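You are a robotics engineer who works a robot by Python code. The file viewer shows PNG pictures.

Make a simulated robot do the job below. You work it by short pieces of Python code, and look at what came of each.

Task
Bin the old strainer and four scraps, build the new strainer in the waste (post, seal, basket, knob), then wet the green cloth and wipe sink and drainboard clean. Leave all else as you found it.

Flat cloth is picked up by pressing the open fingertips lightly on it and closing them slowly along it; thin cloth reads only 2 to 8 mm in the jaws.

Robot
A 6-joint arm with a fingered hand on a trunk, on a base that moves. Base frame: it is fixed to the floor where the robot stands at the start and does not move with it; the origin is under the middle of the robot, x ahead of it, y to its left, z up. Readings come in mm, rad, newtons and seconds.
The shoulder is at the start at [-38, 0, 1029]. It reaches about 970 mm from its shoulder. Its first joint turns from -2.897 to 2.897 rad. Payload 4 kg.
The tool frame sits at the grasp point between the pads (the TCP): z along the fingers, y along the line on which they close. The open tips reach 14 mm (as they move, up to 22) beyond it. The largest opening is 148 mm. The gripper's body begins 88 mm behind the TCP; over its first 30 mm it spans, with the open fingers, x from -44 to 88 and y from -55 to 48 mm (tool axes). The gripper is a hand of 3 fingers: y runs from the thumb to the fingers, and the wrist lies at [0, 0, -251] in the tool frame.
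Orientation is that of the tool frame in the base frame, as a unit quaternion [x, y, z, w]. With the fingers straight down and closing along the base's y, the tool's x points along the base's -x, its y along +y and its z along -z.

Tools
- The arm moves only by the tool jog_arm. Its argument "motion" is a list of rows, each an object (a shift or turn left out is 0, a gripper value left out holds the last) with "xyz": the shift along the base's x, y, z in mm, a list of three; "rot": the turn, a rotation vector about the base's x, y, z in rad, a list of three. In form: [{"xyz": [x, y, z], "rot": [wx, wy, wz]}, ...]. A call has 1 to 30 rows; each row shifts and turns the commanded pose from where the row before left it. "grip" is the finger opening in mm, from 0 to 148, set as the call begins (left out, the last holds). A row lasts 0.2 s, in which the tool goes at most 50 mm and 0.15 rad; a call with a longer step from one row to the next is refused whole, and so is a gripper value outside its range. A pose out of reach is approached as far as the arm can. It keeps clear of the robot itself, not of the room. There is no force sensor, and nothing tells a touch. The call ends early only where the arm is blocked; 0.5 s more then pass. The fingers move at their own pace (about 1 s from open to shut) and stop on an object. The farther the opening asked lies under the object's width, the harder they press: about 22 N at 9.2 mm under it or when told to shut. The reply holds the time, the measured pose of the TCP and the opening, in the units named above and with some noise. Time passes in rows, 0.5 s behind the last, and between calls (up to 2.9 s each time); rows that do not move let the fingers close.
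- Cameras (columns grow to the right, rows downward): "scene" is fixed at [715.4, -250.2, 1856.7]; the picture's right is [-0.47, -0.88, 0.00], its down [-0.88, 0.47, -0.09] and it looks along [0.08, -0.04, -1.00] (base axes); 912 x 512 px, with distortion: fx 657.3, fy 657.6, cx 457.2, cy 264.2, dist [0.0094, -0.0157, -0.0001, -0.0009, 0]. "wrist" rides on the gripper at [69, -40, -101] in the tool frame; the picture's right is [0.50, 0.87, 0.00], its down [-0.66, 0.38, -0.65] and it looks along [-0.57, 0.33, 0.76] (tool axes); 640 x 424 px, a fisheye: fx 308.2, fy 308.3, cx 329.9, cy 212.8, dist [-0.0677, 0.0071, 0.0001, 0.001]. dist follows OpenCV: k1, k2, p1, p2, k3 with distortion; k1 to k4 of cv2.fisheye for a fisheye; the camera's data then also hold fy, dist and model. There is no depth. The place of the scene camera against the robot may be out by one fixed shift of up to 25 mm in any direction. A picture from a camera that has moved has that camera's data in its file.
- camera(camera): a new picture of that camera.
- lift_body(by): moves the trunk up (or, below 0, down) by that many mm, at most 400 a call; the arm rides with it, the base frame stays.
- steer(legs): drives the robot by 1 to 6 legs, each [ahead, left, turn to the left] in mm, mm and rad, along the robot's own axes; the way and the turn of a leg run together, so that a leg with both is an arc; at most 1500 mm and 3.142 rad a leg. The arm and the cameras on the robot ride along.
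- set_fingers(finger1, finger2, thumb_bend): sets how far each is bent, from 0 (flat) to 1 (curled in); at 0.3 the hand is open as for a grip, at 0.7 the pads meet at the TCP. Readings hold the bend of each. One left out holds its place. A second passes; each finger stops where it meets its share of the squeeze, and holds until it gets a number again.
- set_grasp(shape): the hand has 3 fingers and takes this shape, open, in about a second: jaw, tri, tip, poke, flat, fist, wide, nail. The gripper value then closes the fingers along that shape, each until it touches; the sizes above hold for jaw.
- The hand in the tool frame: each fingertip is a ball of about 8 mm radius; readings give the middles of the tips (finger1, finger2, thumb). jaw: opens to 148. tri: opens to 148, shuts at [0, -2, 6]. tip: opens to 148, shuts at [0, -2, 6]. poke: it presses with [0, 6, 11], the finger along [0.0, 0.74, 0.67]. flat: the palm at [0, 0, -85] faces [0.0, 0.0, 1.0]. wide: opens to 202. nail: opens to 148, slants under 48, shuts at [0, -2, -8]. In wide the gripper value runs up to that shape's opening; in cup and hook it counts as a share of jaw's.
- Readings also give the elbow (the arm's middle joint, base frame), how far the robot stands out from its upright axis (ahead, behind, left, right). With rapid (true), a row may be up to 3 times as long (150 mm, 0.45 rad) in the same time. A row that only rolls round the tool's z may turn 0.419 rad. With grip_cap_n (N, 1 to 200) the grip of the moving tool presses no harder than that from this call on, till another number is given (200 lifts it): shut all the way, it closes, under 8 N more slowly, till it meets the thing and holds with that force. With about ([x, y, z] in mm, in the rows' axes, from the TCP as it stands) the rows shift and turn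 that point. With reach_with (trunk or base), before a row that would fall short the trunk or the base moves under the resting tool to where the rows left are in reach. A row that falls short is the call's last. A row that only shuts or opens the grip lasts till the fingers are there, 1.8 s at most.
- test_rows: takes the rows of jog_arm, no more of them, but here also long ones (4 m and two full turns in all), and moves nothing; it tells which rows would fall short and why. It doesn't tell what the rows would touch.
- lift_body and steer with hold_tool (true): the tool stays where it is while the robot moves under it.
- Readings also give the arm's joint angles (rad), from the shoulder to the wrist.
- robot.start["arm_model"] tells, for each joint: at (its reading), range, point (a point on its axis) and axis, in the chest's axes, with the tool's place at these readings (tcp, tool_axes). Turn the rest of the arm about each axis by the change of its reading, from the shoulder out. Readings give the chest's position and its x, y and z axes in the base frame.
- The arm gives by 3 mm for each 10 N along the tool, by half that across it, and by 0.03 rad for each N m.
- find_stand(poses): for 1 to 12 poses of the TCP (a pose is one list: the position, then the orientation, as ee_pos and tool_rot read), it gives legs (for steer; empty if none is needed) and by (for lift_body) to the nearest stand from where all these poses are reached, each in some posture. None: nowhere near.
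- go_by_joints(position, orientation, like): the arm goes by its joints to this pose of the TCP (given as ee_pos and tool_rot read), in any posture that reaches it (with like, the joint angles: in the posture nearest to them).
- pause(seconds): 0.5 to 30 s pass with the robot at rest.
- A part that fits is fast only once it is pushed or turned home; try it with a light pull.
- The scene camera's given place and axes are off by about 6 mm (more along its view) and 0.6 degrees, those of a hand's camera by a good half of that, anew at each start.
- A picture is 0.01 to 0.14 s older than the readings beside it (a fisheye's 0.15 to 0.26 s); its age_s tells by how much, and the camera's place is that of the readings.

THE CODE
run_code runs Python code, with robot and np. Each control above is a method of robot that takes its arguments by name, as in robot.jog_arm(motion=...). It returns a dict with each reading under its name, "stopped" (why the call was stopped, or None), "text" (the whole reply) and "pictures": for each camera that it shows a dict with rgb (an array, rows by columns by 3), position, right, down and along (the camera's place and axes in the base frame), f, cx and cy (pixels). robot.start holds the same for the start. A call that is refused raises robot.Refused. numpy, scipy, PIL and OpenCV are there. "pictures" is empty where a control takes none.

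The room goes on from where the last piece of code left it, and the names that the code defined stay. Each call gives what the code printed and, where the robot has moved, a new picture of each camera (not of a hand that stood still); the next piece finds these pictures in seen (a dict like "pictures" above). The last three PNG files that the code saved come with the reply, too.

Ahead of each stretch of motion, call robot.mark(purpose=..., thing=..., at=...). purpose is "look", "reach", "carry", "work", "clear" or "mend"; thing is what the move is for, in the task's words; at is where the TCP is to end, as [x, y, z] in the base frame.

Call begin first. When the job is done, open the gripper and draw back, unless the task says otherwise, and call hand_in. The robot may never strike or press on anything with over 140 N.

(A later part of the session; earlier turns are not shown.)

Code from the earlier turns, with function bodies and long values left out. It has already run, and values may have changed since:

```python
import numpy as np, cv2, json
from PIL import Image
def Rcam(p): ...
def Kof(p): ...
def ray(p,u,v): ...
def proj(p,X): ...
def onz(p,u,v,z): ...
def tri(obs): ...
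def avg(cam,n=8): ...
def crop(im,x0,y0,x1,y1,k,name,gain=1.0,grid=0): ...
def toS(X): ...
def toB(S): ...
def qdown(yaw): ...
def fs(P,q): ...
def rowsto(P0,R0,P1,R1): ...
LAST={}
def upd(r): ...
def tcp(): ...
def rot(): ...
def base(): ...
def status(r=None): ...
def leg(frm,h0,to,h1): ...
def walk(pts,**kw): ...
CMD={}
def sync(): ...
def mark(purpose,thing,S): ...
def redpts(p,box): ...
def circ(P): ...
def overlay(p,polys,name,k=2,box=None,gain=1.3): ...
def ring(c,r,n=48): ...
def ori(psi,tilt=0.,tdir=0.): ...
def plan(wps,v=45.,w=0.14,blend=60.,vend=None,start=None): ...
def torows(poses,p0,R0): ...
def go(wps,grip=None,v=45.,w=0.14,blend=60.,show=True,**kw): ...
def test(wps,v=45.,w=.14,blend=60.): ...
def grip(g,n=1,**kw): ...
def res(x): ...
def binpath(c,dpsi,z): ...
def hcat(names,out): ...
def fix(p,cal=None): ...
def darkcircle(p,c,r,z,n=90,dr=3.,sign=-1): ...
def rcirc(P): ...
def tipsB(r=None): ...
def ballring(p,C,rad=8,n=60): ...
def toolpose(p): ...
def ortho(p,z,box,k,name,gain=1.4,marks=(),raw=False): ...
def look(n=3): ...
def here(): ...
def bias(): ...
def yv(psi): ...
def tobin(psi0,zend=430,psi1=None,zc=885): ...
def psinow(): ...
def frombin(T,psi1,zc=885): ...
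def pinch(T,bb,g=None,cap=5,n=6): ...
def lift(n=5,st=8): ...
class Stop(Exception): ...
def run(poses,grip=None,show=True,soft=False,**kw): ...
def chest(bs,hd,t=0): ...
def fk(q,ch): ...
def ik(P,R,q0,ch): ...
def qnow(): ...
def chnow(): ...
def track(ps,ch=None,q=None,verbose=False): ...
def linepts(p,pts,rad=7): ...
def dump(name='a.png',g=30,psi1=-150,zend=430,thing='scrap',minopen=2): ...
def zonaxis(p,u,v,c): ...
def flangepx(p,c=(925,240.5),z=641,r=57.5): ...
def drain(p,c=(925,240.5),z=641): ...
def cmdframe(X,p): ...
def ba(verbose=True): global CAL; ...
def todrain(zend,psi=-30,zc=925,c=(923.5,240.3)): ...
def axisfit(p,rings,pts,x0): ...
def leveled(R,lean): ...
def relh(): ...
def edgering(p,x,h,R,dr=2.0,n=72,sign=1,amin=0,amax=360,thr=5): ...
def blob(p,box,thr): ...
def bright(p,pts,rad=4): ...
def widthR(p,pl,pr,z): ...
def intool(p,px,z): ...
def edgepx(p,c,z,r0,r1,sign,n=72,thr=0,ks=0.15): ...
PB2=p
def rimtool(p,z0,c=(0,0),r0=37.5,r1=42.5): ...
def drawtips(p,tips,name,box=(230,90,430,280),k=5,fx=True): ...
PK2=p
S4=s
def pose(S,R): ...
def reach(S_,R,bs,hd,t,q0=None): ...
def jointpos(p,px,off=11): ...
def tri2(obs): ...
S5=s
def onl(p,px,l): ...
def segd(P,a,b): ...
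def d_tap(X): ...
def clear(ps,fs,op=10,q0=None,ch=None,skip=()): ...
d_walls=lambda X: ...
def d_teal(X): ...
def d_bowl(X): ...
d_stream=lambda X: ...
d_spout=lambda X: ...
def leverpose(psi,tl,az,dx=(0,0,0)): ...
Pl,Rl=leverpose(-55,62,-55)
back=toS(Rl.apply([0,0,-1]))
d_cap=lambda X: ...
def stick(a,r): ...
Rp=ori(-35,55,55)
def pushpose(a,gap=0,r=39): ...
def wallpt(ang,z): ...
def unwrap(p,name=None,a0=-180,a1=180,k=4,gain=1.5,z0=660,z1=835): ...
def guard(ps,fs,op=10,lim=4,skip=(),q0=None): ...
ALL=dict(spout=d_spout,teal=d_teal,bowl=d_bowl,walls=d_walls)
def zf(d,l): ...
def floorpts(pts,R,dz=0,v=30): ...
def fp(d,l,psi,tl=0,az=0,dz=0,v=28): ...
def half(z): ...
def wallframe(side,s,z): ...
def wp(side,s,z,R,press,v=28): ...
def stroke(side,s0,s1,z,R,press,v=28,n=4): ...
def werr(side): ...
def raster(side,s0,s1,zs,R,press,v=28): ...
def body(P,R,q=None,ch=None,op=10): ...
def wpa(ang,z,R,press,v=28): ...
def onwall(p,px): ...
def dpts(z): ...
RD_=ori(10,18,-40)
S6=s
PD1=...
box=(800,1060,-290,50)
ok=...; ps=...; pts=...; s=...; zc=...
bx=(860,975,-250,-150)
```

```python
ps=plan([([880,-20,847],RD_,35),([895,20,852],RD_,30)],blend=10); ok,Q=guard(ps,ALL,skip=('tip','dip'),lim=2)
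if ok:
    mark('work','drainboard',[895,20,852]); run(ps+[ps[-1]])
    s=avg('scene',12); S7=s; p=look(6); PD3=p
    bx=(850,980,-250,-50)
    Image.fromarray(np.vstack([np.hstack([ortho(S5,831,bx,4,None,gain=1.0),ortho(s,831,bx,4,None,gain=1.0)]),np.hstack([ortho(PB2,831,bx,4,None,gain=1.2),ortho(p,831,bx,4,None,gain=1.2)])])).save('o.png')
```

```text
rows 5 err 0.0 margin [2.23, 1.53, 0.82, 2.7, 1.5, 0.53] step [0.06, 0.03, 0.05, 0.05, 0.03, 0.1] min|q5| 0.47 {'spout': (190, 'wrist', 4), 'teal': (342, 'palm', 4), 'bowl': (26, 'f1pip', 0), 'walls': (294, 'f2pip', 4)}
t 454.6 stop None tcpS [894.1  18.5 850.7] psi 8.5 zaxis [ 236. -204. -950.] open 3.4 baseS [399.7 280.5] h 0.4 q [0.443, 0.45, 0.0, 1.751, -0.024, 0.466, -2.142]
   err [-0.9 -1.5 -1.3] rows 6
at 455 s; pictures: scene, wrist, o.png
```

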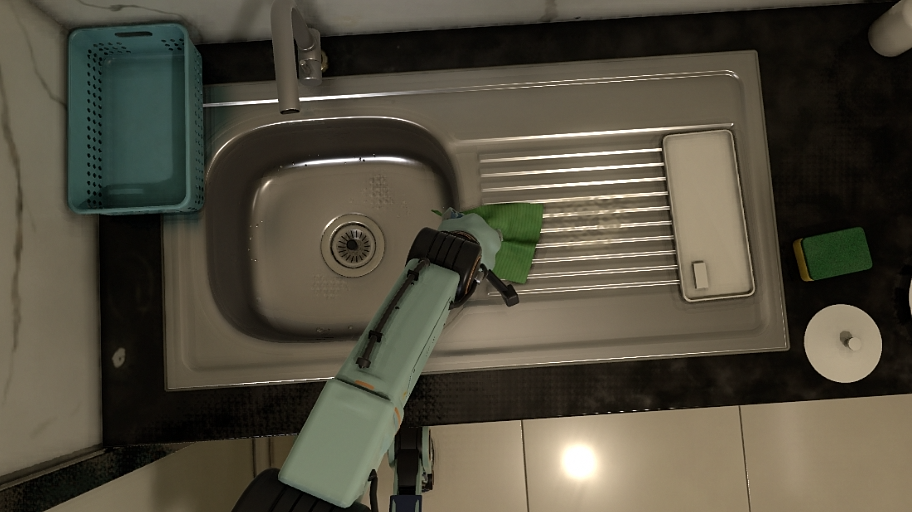

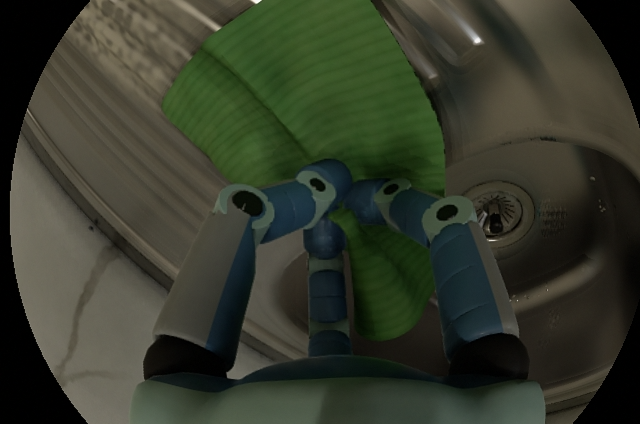

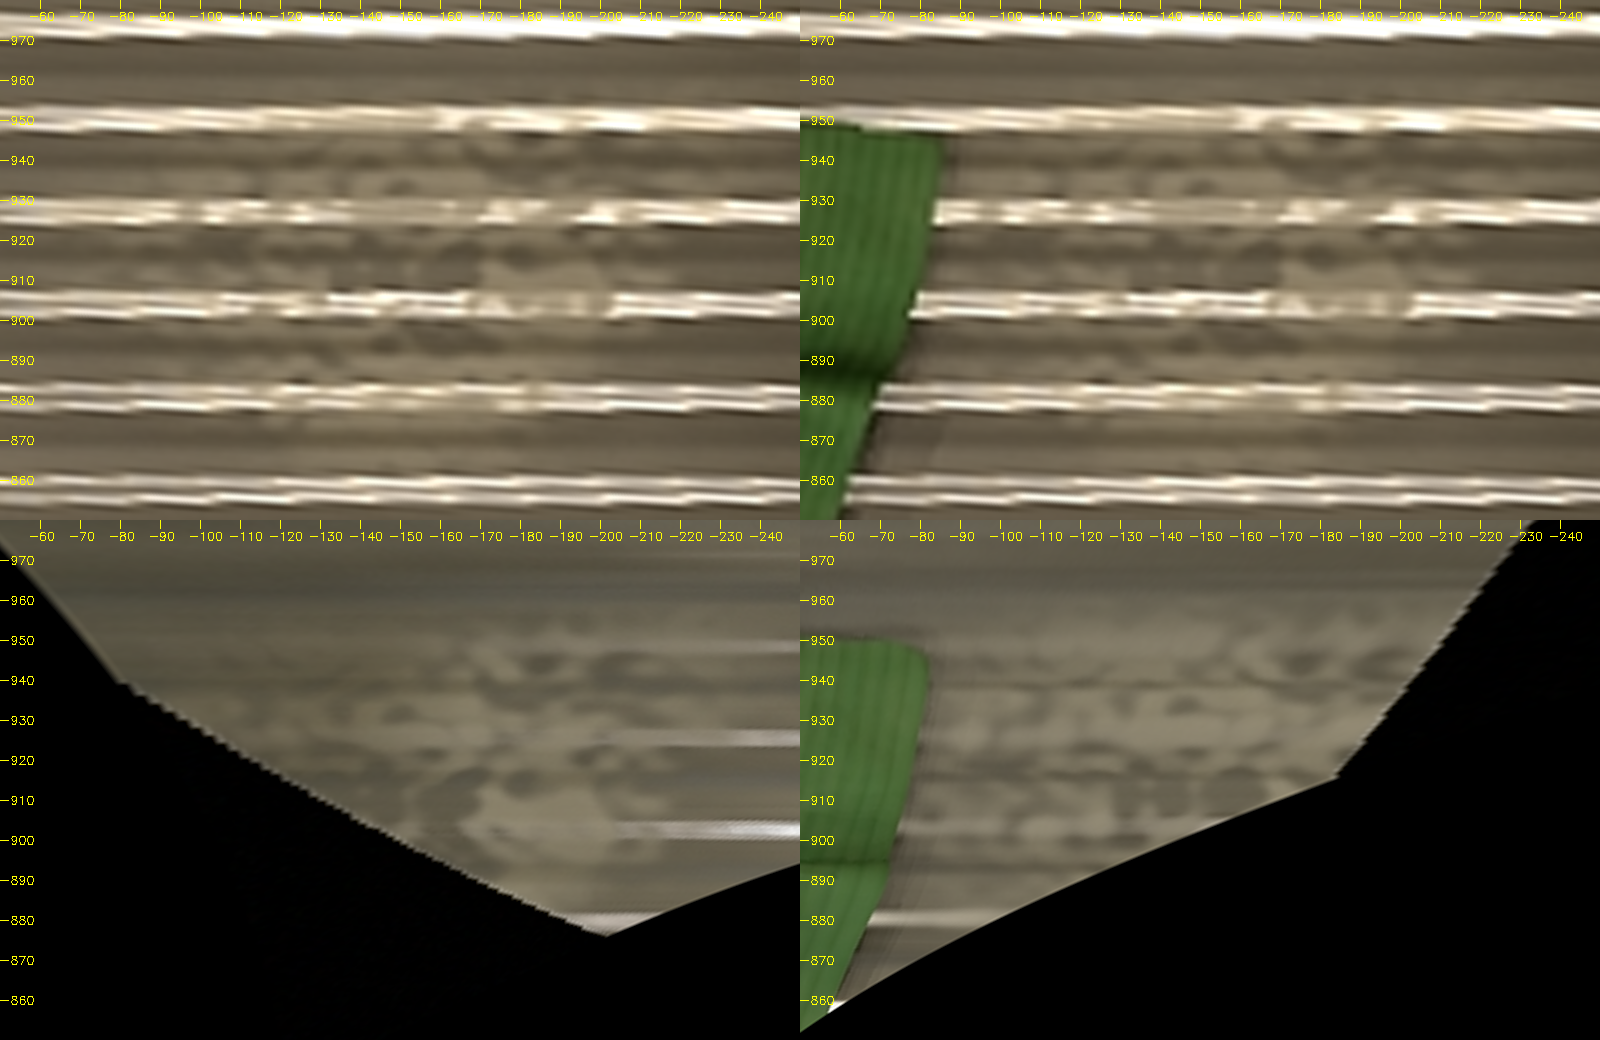

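```python
zc=842.5
pts=[(895,-224),(955,-224),(958,-208),(875,-208),(868,-192),(960,-192),(960,-176),(866,-176),(866,-160),(960,-160)]
w=[([893,-60,850],RD_,35),([893,-200,846],RD_,35)]+[([d,l,zc],RD_,26) for d,l in pts]+[([940,-70,849],RD_,35)]
ps=plan(w,blend=7); ok,Q=guard(ps,ALL,skip=('tip','dip'),lim=2)
if ok:
    mark('work','drainboard',[940,-70,849]); run(ps[:18],show=False); print(bias(),toS(tcp()-CMD['p']),LAST['fingertips'],LAST['opening']); run(ps[18:]+[ps[-1]]); print(LAST['fingertips'])
    s=avg('scene',12); p=look(6)
    Image.fromarray(np.vstack([np.hstack([ortho(S7,831,bx,4,None,gain=1.0),ortho(s,831,bx,4,None,gain=1.0)]),np.hstack([ortho(PB2,831,bx,4,None,gain=1.2),ortho(p,831,bx,4,None,gain=1.2)])])).save('o.png')
```

```text
rows 29 err 0.0 margin [2.07, 1.05, 0.69, 2.62, 1.05, 0.34] step [0.06, 0.09, 0.16, 0.05, 0.08, 0.1] min|q5| 0.49 {'spout': (203, 'wrist', 0), 'teal': (359, 'wrist', 0), 'bowl': (22, 'f1pip', 7), 'walls': (230, 'f2pip', 17)}
[ 0.2 -1.6  6.2] [-0.4 -0.7  5.6] [[-3.7, 15.6, 1.9], [-18.1, 3.7, 1.1], [-0.2, 0.7, 4.3]] 3.1
t 461.2 stop None tcpS [940.3 -70.  849.2] psi 8.4 zaxis [ 239. -205. -949.] open 2.6 baseS [399.6 280.5] h 0.4 q [0.548, 0.646, 0.0, 1.388, 0.065, 0.632, -2.309]
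   err [ 0.3 -0.   0.2] rows 12
[[-5.5, 16.4, 1.5], [-18.7, 3.6, 0.8], [-0.2, 0.7, 4.3]]
at 461 s; pictures: scene, wrist, o.png
```

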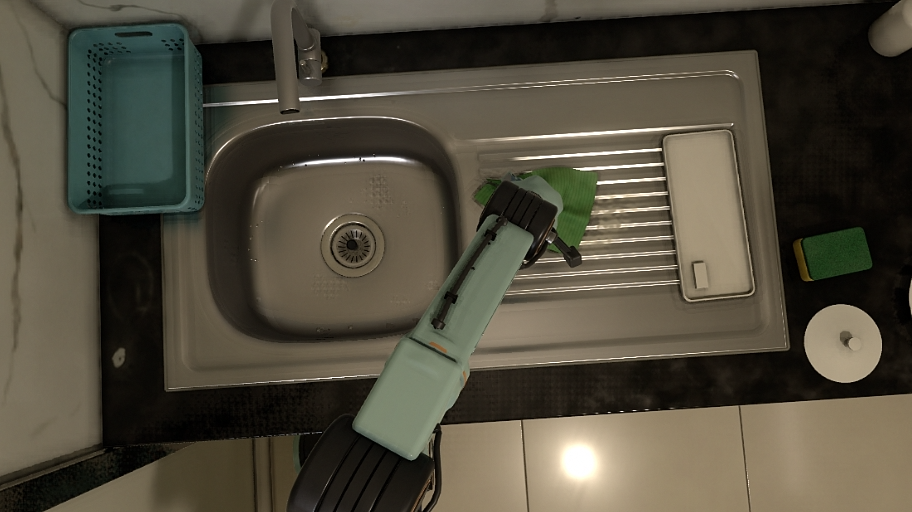

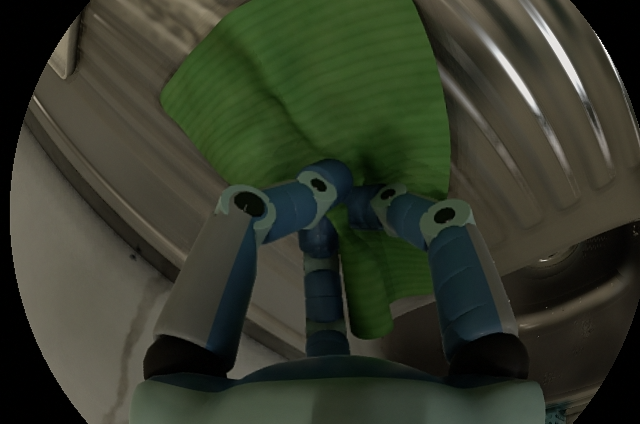

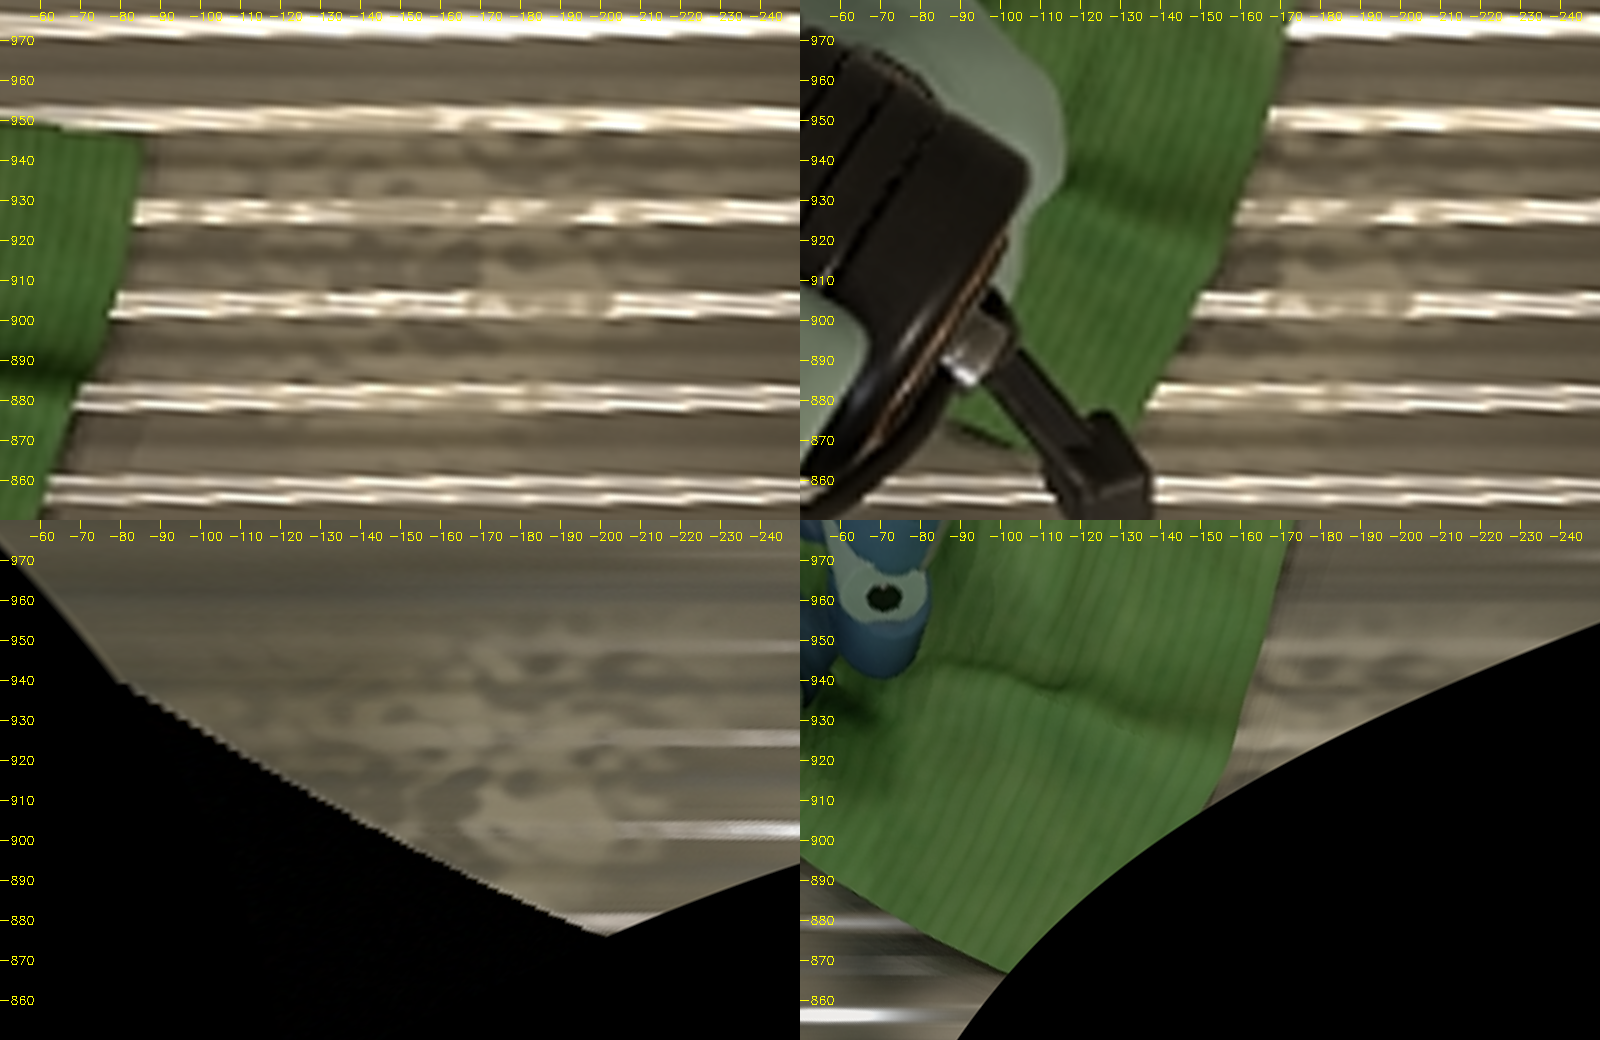

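```python
th=np.array(LAST['fingertips'][2])
def openpose(a,gap=0,r=37):
    n=np.array([0,np.cos(np.radians(a)),np.sin(np.radians(a))]); return stick(a,r)+n*(14+gap)-toS(Rl.apply(th))
wps=[([945,-40,930],ori(5,20,-40),35),([965,120,985],ori(-20,30,-45)),([1030,305,975],ori(-48,50,-52)),(openpose(0,45)+[-15,0,8],Rl,35),(openpose(0,14),Rl,20)]
ps=plan(wps,blend=45); ALL2=dict(ALL,cap=d_cap); ok,Q=guard(ps,ALL2,lim=4,skip=('tip',))
ps2=plan([(openpose(0),Rl,9),(openpose(12),Rl,8),(openpose(24),Rl,8),(openpose(35),Rl,7)],blend=3,start=ps[-1]); ok2,Q2=guard(ps2,dict(ALL2,stream=d_stream),lim=2,q0=Q[-1])
print(openpose(0),openpose(35))
if ok and ok2:
    mark('mend','tap lever, to wet the green cloth again',openpose(35)); run(ps+ps2+[ps2[-1]]); print(LAST['fingertips'])
    s=robot.camera(camera='scene')['pictures']['scene']; crop(s['rgb'],250,10,400,200,5,'s.png',gain=1.4,grid=10)
```

```text
rows 16 err 0.0 margin [2.32, 1.15, 0.87, 1.59, 0.86, 0.72] step [0.12, 0.13, 0.17, 0.22, 0.12, 0.37] min|q5| 0.63 {'spout': (12, 'f2prox', 8), 'teal': (11, 'cam', 13), 'bowl': (23, 'f1dip', 0), 'walls': (43, 'wrist', 13), 'cap': (33, 'thdip', 15)}
rows 6 err 0.0 margin [2.59, 1.15, 0.88, 1.57, 0.9, 2.72] step [0.01, 0.01, 0.02, 0.01, 0.01, 0.0] min|q5| 1.05 {'spout': (7, 'f2dip', 5), 'teal': (35, 'cam', 0), 'bowl': (71, 'f1dip', 0), 'walls': (54, 'f2dip', 5), 'cap': (2, 'f1tip', 5), 'stream': (19, 'thprox', 5)}
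[1144.2  269.6  937.1] [1144.2  245.8  938.5]
t 465.8 stop None tcpS [1143.3  247.1  938.7] psi -55.2 zaxis [ 503. -725. -470.] open 2.1 baseS [399.6 280.4] h 0.4 q [-0.22, 0.878, 0.0, 0.972, -1.288, 1.058, 0.281]
   err [-0.9  1.3  0.2] rows 23
[[-4.6, 15.1, 0.7], [-18.7, 3.6, 0.8], [-0.2, 0.7, 4.3]]
at 466 s; pictures: scene, wrist, s.png
```

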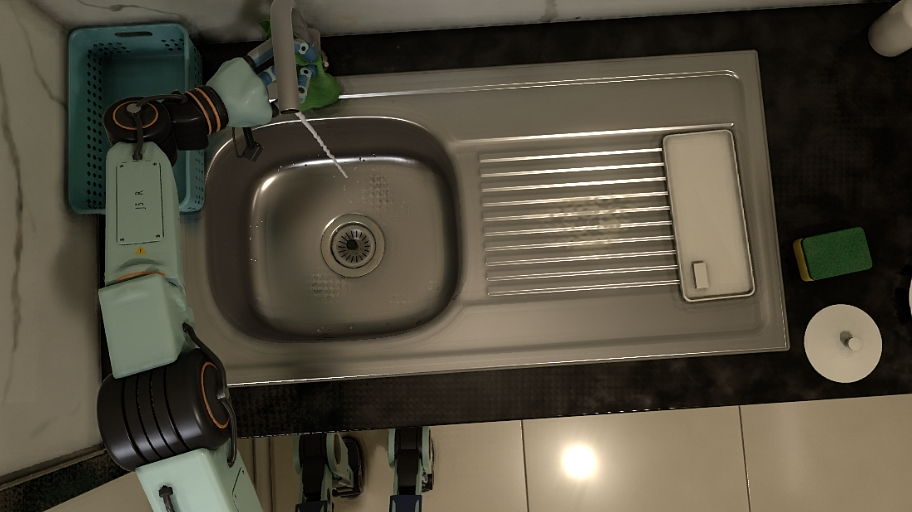

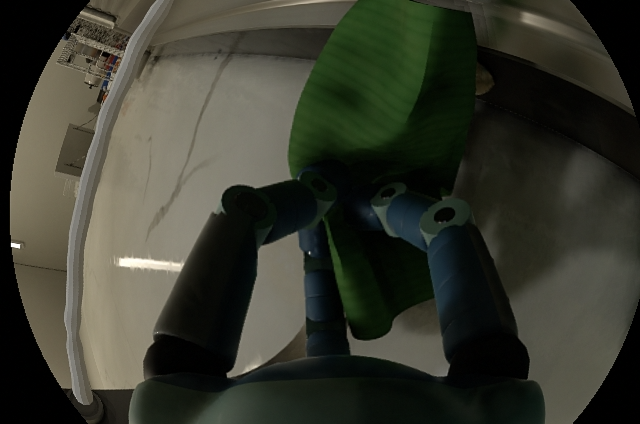

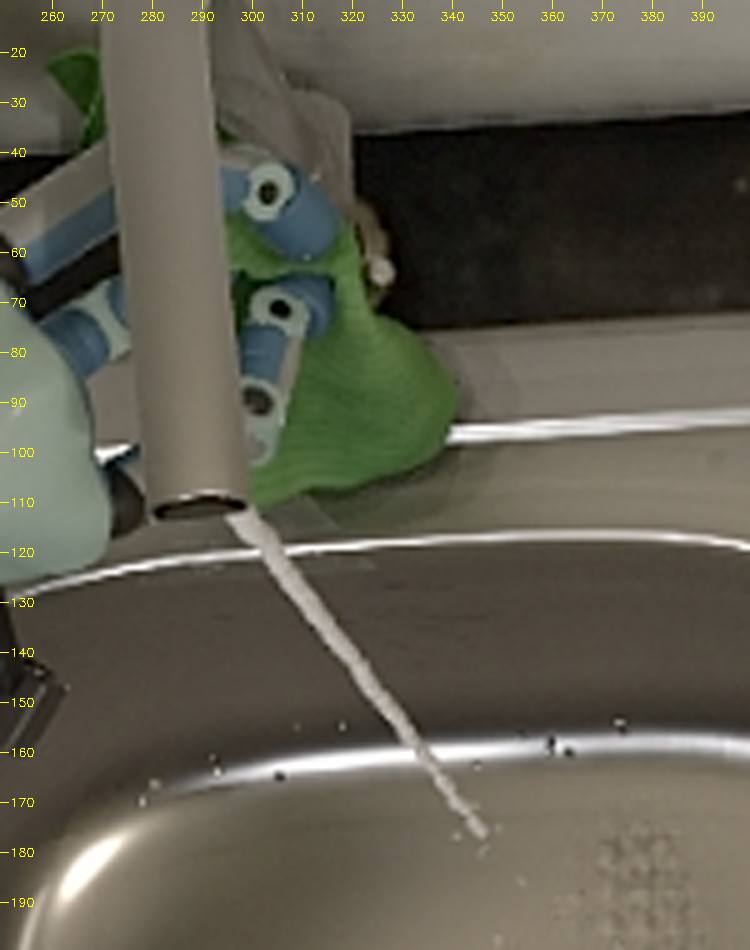

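```python
c=toS(CMD['p']); RW=ori(-50,46,-52)
wps=[(c+back*45+[-6,0,0],Rl,30),([1050,325,940],ori(-53,50,-50)),([1018,292,830],ori(-50,44,-52)),([1034,263,800],RW,20)]
ps=plan(wps,blend=35); ok,Q=guard(ps,dict(ALL2),lim=4,skip=('tip',)); guard(ps,dict(stream=d_stream))
if ok:
    mark('work','green cloth under the water',[1034,263,800]); run(ps+[ps[-1]]); print(LAST['fingertips'])
    fr=[]
    for i in range(3):
        s=robot.camera(camera='scene')['pictures']['scene']; fr.append(s['rgb'][110:230,280:390])
    crop(np.hstack(fr),0,0,330,120,4.5,'s.png',gain=1.4)
```

```text
rows 10 err 0.0 margin [2.54, 1.22, 0.99, 1.56, 0.92, 2.46] step [0.03, 0.09, 0.14, 0.08, 0.08, 0.04] min|q5| 0.78 {'spout': (16, 'f2dip', 0), 'teal': (-4, 'wrist', 9), 'bowl': (32, 'f2dip', 9), 'walls': (62, 'f2dip', 0), 'cap': (18, 'f1dip', 0)}
rows 10 err 0.0 margin [2.54, 1.22, 0.99, 1.56, 0.92, 2.46] step [0.03, 0.09, 0.14, 0.08, 0.08, 0.04] min|q5| 0.78 {'stream': (-5, 'f2tip', 9)}
at 466 s; pictures: none, as the robot has not moved
```

```python
RW=ori(-45,44,-42)
wps=[(c+back*45+[-6,0,0],Rl,30),([1050,325,940],ori(-53,50,-50)),([1012,290,840],ori(-47,43,-45)),([1029,263,808],RW,20)]
ps=plan(wps,blend=35); ok,Q=guard(ps,dict(ALL2),lim=4,skip=('tip',)); guard(ps,dict(stream=d_stream))
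if ok:
    mark('work','green cloth under the water',[1029,263,808]); run(ps+[ps[-1]]); print(LAST['fingertips'])
    fr=[]
    for i in range(3):
        s=robot.camera(camera='scene')['pictures']['scene']; fr.append(s['rgb'][110:230,280:390])
    crop(np.hstack(fr),0,0,330,120,4.5,'s.png',gain=1.4)
```

```text
rows 9 err 0.0 margin [2.54, 1.22, 0.92, 1.43, 0.91, 2.39] step [0.04, 0.11, 0.16, 0.08, 0.11, 0.05] min|q5| 0.62 {'spout': (18, 'f2dip', 0), 'teal': (17, 'cam', 3), 'bowl': (38, 'f2dip', 8), 'walls': (63, 'f2dip', 0), 'cap': (20, 'f1dip', 0)}
rows 9 err 0.0 margin [2.54, 1.22, 0.92, 1.43, 0.91, 2.39] step [0.04, 0.11, 0.16, 0.08, 0.11, 0.05] min|q5| 0.62 {'stream': (-2, 'f2tip', 8)}
t 468.3 stop None tcpS [1028.4  264.4  806. ] psi -44.0 zaxis [ 518. -468. -716.] open 2.1 baseS [399.6 280.5] h 0.4 q [-0.178, 0.681, 0.0, 1.639, -1.442, 0.62, 0.62]
   err [-0.6  1.4 -2. ] rows 10
[[-4.6, 15.1, 0.7], [-18.3, 2.3, 1.4], [-0.2, 0.7, 4.3]]
at 469 s; pictures: scene, wrist, s.png
```

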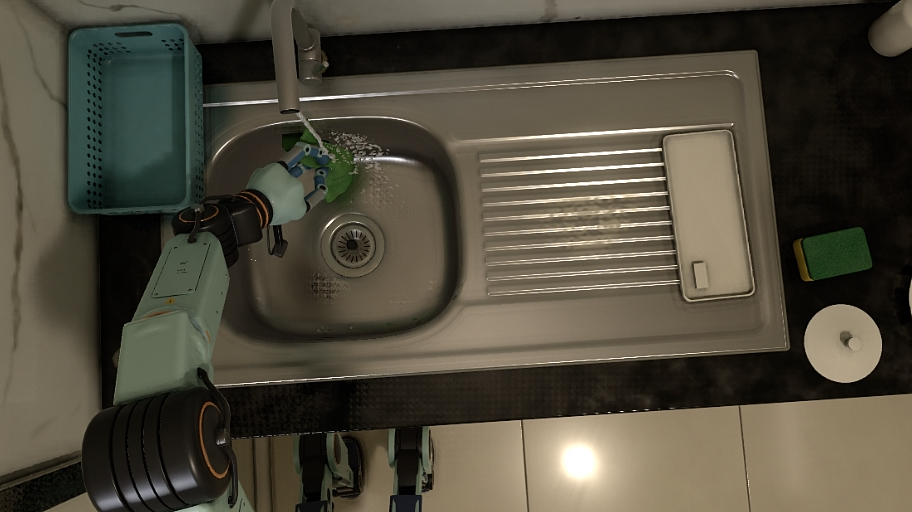

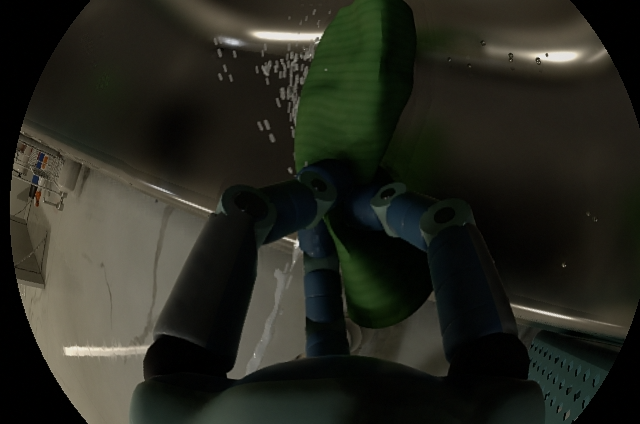

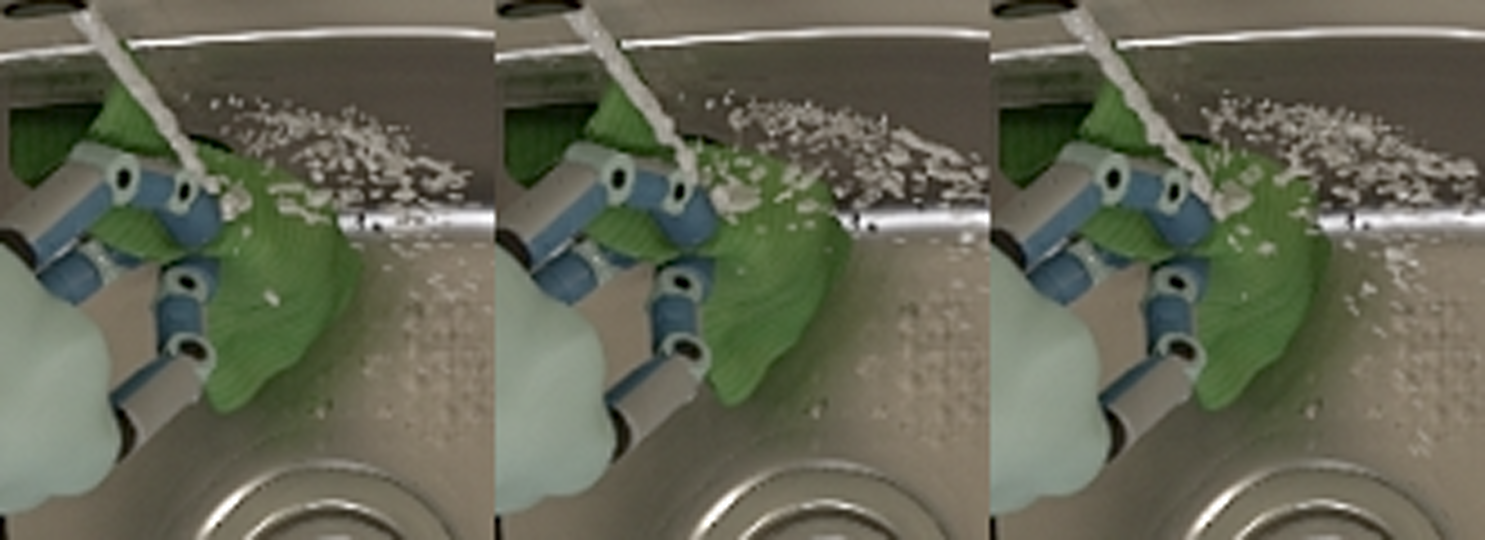

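```python
ps=plan([([1042,273,812],RW,10)]); ok,Q=guard(ps,dict(ALL2),lim=2,skip=('tip',))
if ok:
    run(ps+[ps[-1]]*1,show=False)
    fr=[]
    for i in range(4):
        s=robot.camera(camera='scene')['pictures']['scene']; fr.append(s['rgb'][110:230,280:390])
        if i<3: upd(robot.pause(seconds=0.8))
    crop(np.hstack(fr),0,0,440,120,3.6,'s.png',gain=1.4)
```

```text
rows 2 err 0.0 margin [2.67, 1.37, 0.95, 1.46, 1.37, 2.42] step [0.01, 0.01, 0.03, 0.04, 0.01, 0.04] min|q5| 0.63 {'spout': (106, 'f2dip', 1), 'teal': (21, 'wrist', 1), 'bowl': (26, 'f2dip', 1), 'walls': (142, 'wrist', 1), 'cap': (79, 'f2pip', 1)}
at 476 s; pictures: scene, wrist, s.png
```

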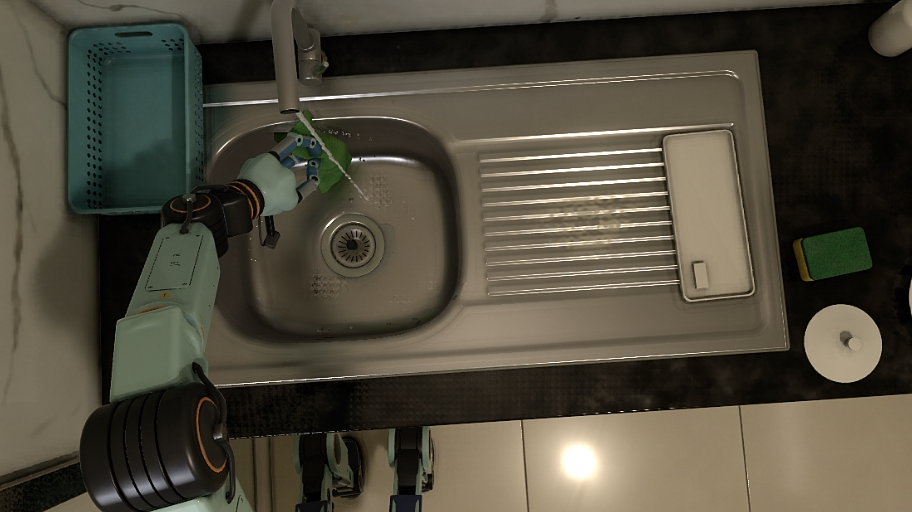

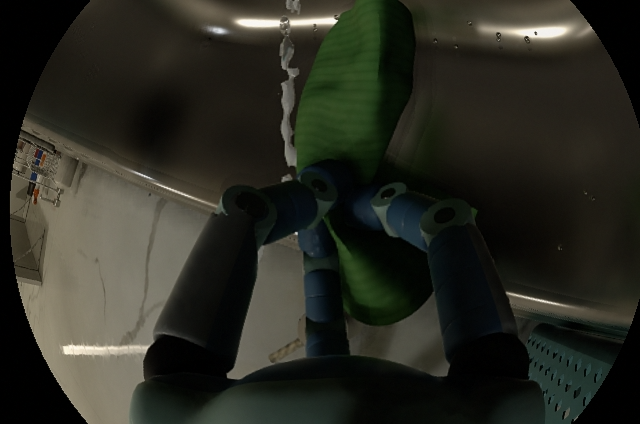

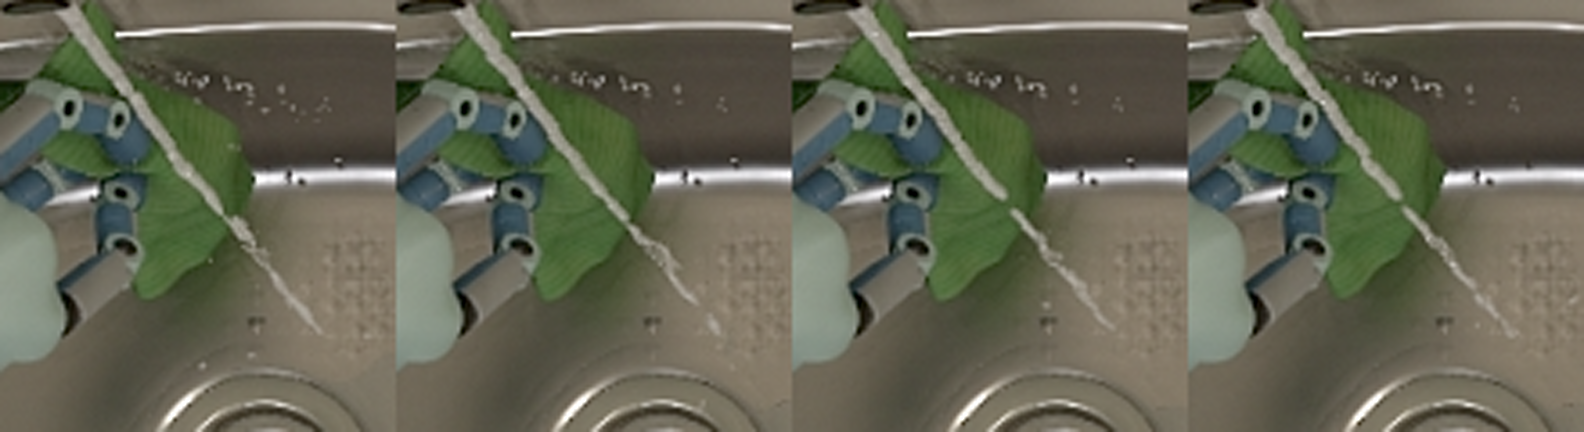

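```python
f1=np.array(LAST['fingertips'][0])
wps=[([992,268,835],ori(-38,20,-25)),([992,185,915],ori(-35,24,30)),([1090,165,950],ori(-35,48,52)),(pushpose(38,18,41),Rp,25)]
ps=plan(wps,blend=45); ok,Q=guard(ps,dict(ALL2),lim=4,skip=('tip',)); guard(ps,dict(stream=d_stream))
ps2=plan([(pushpose(38,0,41),Rp,10),(pushpose(25,0,41),Rp,8),(pushpose(12,0,41),Rp,8),(pushpose(2,0,41),Rp,6)],blend=3,start=ps[-1]); ok2,Q2=guard(ps2,dict(ALL2,stream=d_stream),lim=2,q0=Q[-1])
if ok and ok2:
    mark('work','tap lever',pushpose(2,0,41)); run(ps+ps2+[ps2[-1]]*2); print(LAST['fingertips'])
    s=avg('scene',2); crop(s['rgb'],270,10,400,190,6,'s.png',gain=1.4,grid=10)
```

```text
rows 14 err 0.0 margin [2.45, 1.02, 0.65, 1.6, 0.8, 1.21] step [0.12, 0.11, 0.15, 0.37, 0.14, 0.42] min|q5| 0.48 {'spout': (50, 'wrist', 3), 'teal': (38, 'wrist', 0), 'bowl': (33, 'f2dip', 0), 'walls': (52, 'f2dip', 13), 'cap': (31, 'f1dip', 13)}
rows 14 err 0.0 margin [2.45, 1.02, 0.65, 1.6, 0.8, 1.21] step [0.12, 0.11, 0.15, 0.37, 0.14, 0.42] min|q5| 0.48 {'stream': (6, 'f2tip', 0)}
rows 7 err 0.0 margin [2.49, 1.03, 0.67, 1.76, 0.81, 1.27] step [0.01, 0.02, 0.03, 0.0, 0.01, 0.0] min|q5| 1.16 {'spout': (21, 'f2tip', 6), 'teal': (166, 'f1dip', 6), 'bowl': (43, 'thpip', 0), 'walls': (52, 'f2dip', 6), 'cap': (4, 'thtip', 6), 'stream': (28, 'f1prox', 6)}
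t 481.1 stop None tcpS [1137.2  232.1  927. ] psi -35.0 zaxis [ 469.  671. -574.] open 2.0 baseS [399.6 280.4] h 0.4 q [0.333, 0.955, 0.0, 0.785, 1.1, 1.164, -1.717]
   err [-0.8 -0.3  0.2] rows 23
[[-5.0, 15.5, 1.7], [-16.6, 1.8, 0.2], [-0.2, 0.7, 4.3]]
at 481 s; pictures: scene, wrist, s.png
```

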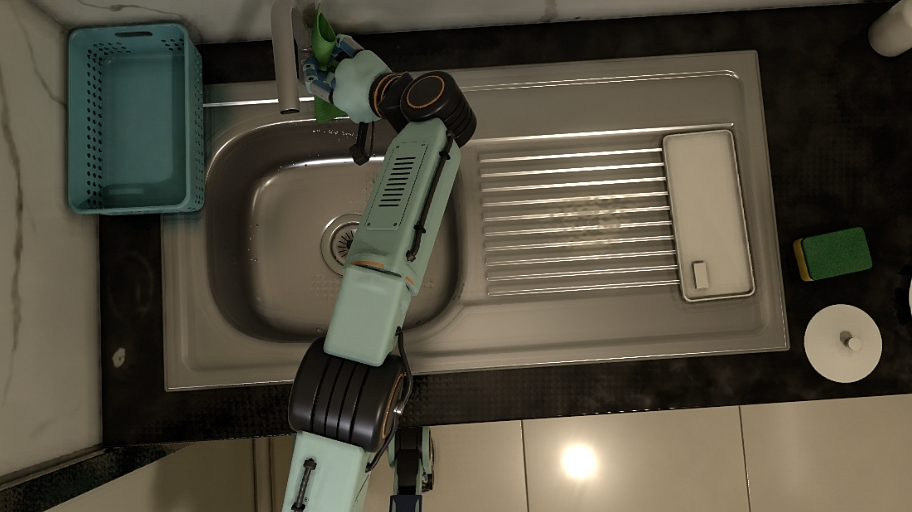

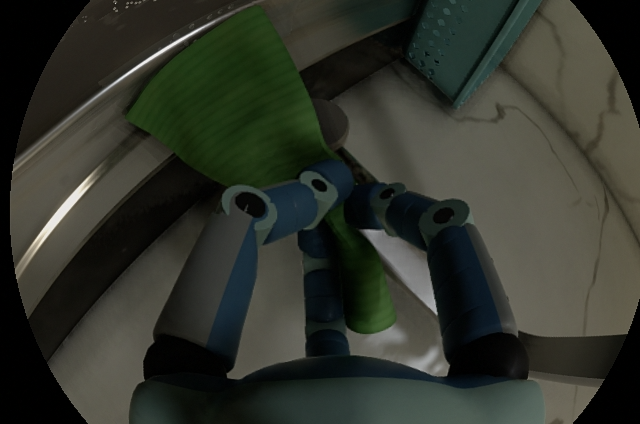

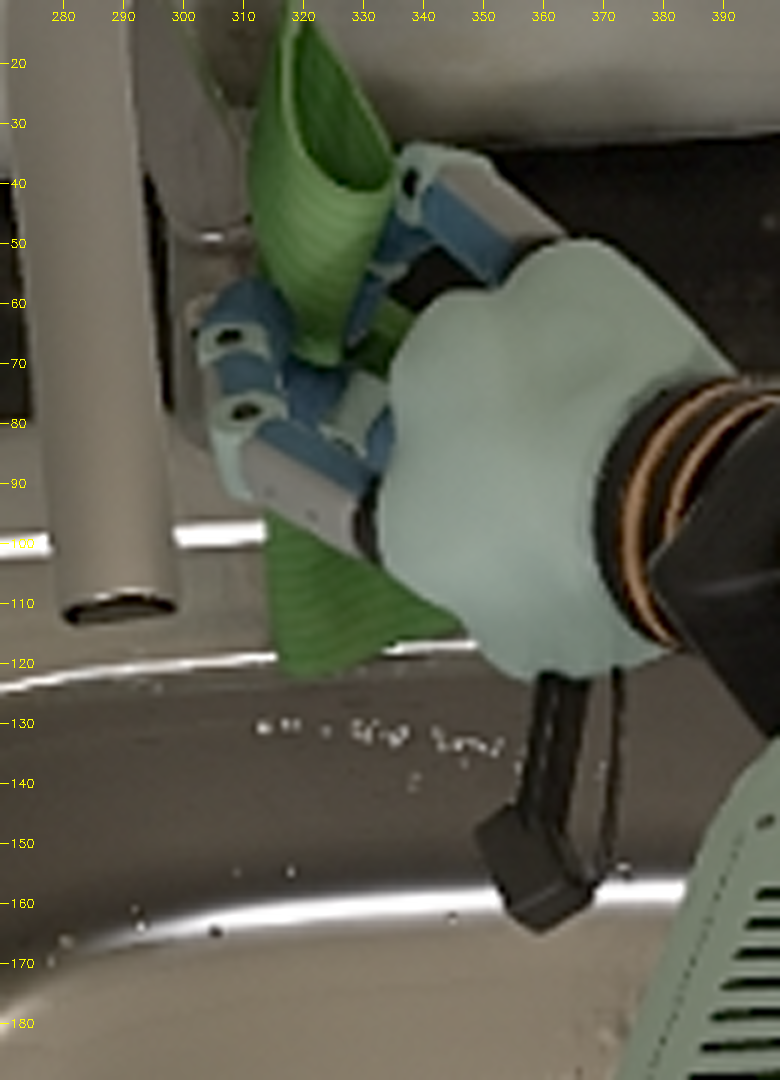

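```python
c=toS(CMD['p'])+[0,2.5,0]
run([(toB(c),Rp)]*2,show=False); print(toS(tcp()-CMD['p']))
RD_=ori(10,18,-40)
wps=[(c+[-12,-34,2],Rp,25),([1040,120,965],ori(-22,36,35)),([965,-60,965],ori(0,20,-20)),([930,-205,930],RD_),([928,-222,868],RD_,25),([928,-222,847],RD_,8)]
ps=plan(wps,blend=40,w=0.148); ok,Q=guard(ps,ALL2,skip=('tip',),lim=3)
if ok:
    mark('work','drainboard',wps[-1][0]); run(ps+[ps[-1]]); print(bias(),LAST['fingertips'])
    s=avg('scene',8); crop(np.hstack([S4['rgb'][45:90,285:325],s['rgb'][45:90,285:325]]),0,0,80,45,10,'s.png',gain=1.4)
```

```text
[-0.7 -1.1 -1.2]
rows 20 err 0.0 margin [2.1, 1.12, 0.77, 1.76, 0.81, 0.44] step [0.05, 0.11, 0.13, 0.13, 0.07, 0.09] min|q5| 0.88 {'spout': (34, 'f2dip', 0), 'teal': (175, 'f1dip', 0), 'bowl': (4, 'f1dip', 19), 'walls': (56, 'f2dip', 0), 'cap': (32, 'thdip', 0)}
t 489.5 stop None tcpS [ 928.4 -222.   851.5] psi 8.4 zaxis [ 242. -200. -949.] open 1.7 baseS [399.6 280.5] h 0.4 q [0.757, 0.913, 0.0, 0.894, 0.182, 0.885, -2.559]
   err [0.4 0.  4.5] rows 21
[-0.2  0.6  4.2] [[-9.2, 13.8, -1.3], [-17.9, -1.4, -0.6], [0.0, 2.5, 4.6]]
at 490 s; pictures: scene, wrist, s.png
```

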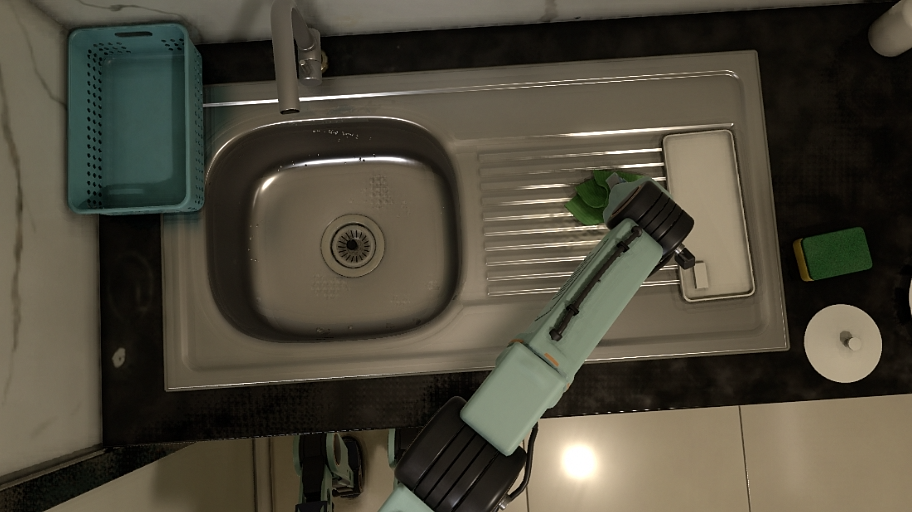

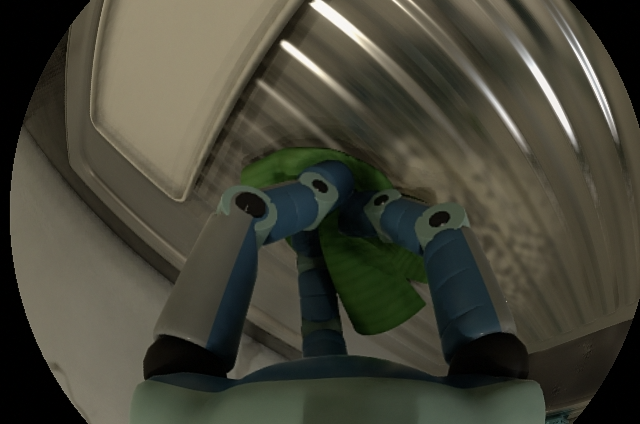

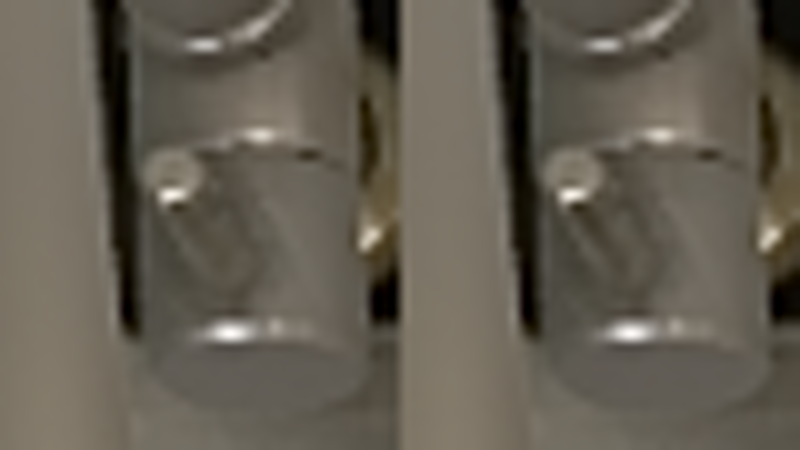

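```python
zc=846.5
pts=[(912,-226),(912,-66),(897,-72),(897,-224),(930,-226)]
ps=plan([([d,l,zc],RD_,28) for d,l in pts],blend=7); ok,Q=guard(ps,ALL,skip=('tip','dip'),lim=2)
if ok:
    mark('work','drainboard',[930,-226,zc]); run(ps+[ps[-1]]); print(bias(),LAST['fingertips'])
    s=avg('scene',8); p=look(6)
    Image.fromarray(np.vstack([np.hstack([ortho(S7,831,bx,4,None,gain=1.0),ortho(s,831,bx,4,None,gain=1.0)]),np.hstack([ortho(PB2,831,bx,4,None,gain=1.2),ortho(p,831,bx,4,None,gain=1.2)])])).save('o.png')
```

```text
rows 15 err 0.0 margin [2.08, 1.12, 0.81, 2.65, 1.1, 0.38] step [0.04, 0.07, 0.15, 0.03, 0.08, 0.06] min|q5| 0.57 {'spout': (245, 'wrist', 6), 'teal': (415, 'wrist', 6), 'bowl': (26, 'f1pip', 0), 'walls': (259, 'f2pip', 14)}
t 493.0 stop None tcpS [ 929.1 -226.6  851.3] psi 8.6 zaxis [ 238. -201. -950.] open 1.4 baseS [399.6 280.4] h 0.4 q [0.759, 0.935, 0.0, 0.85, 0.175, 0.908, -2.559]
   err [-0.9 -0.6  4.8] rows 16
[-1.   0.1  3.5] [[-12.4, 13.6, -1.9], [-18.4, -3.6, -0.2], [0.9, 3.9, 3.9]]
at 493 s; pictures: scene, wrist, o.png
```

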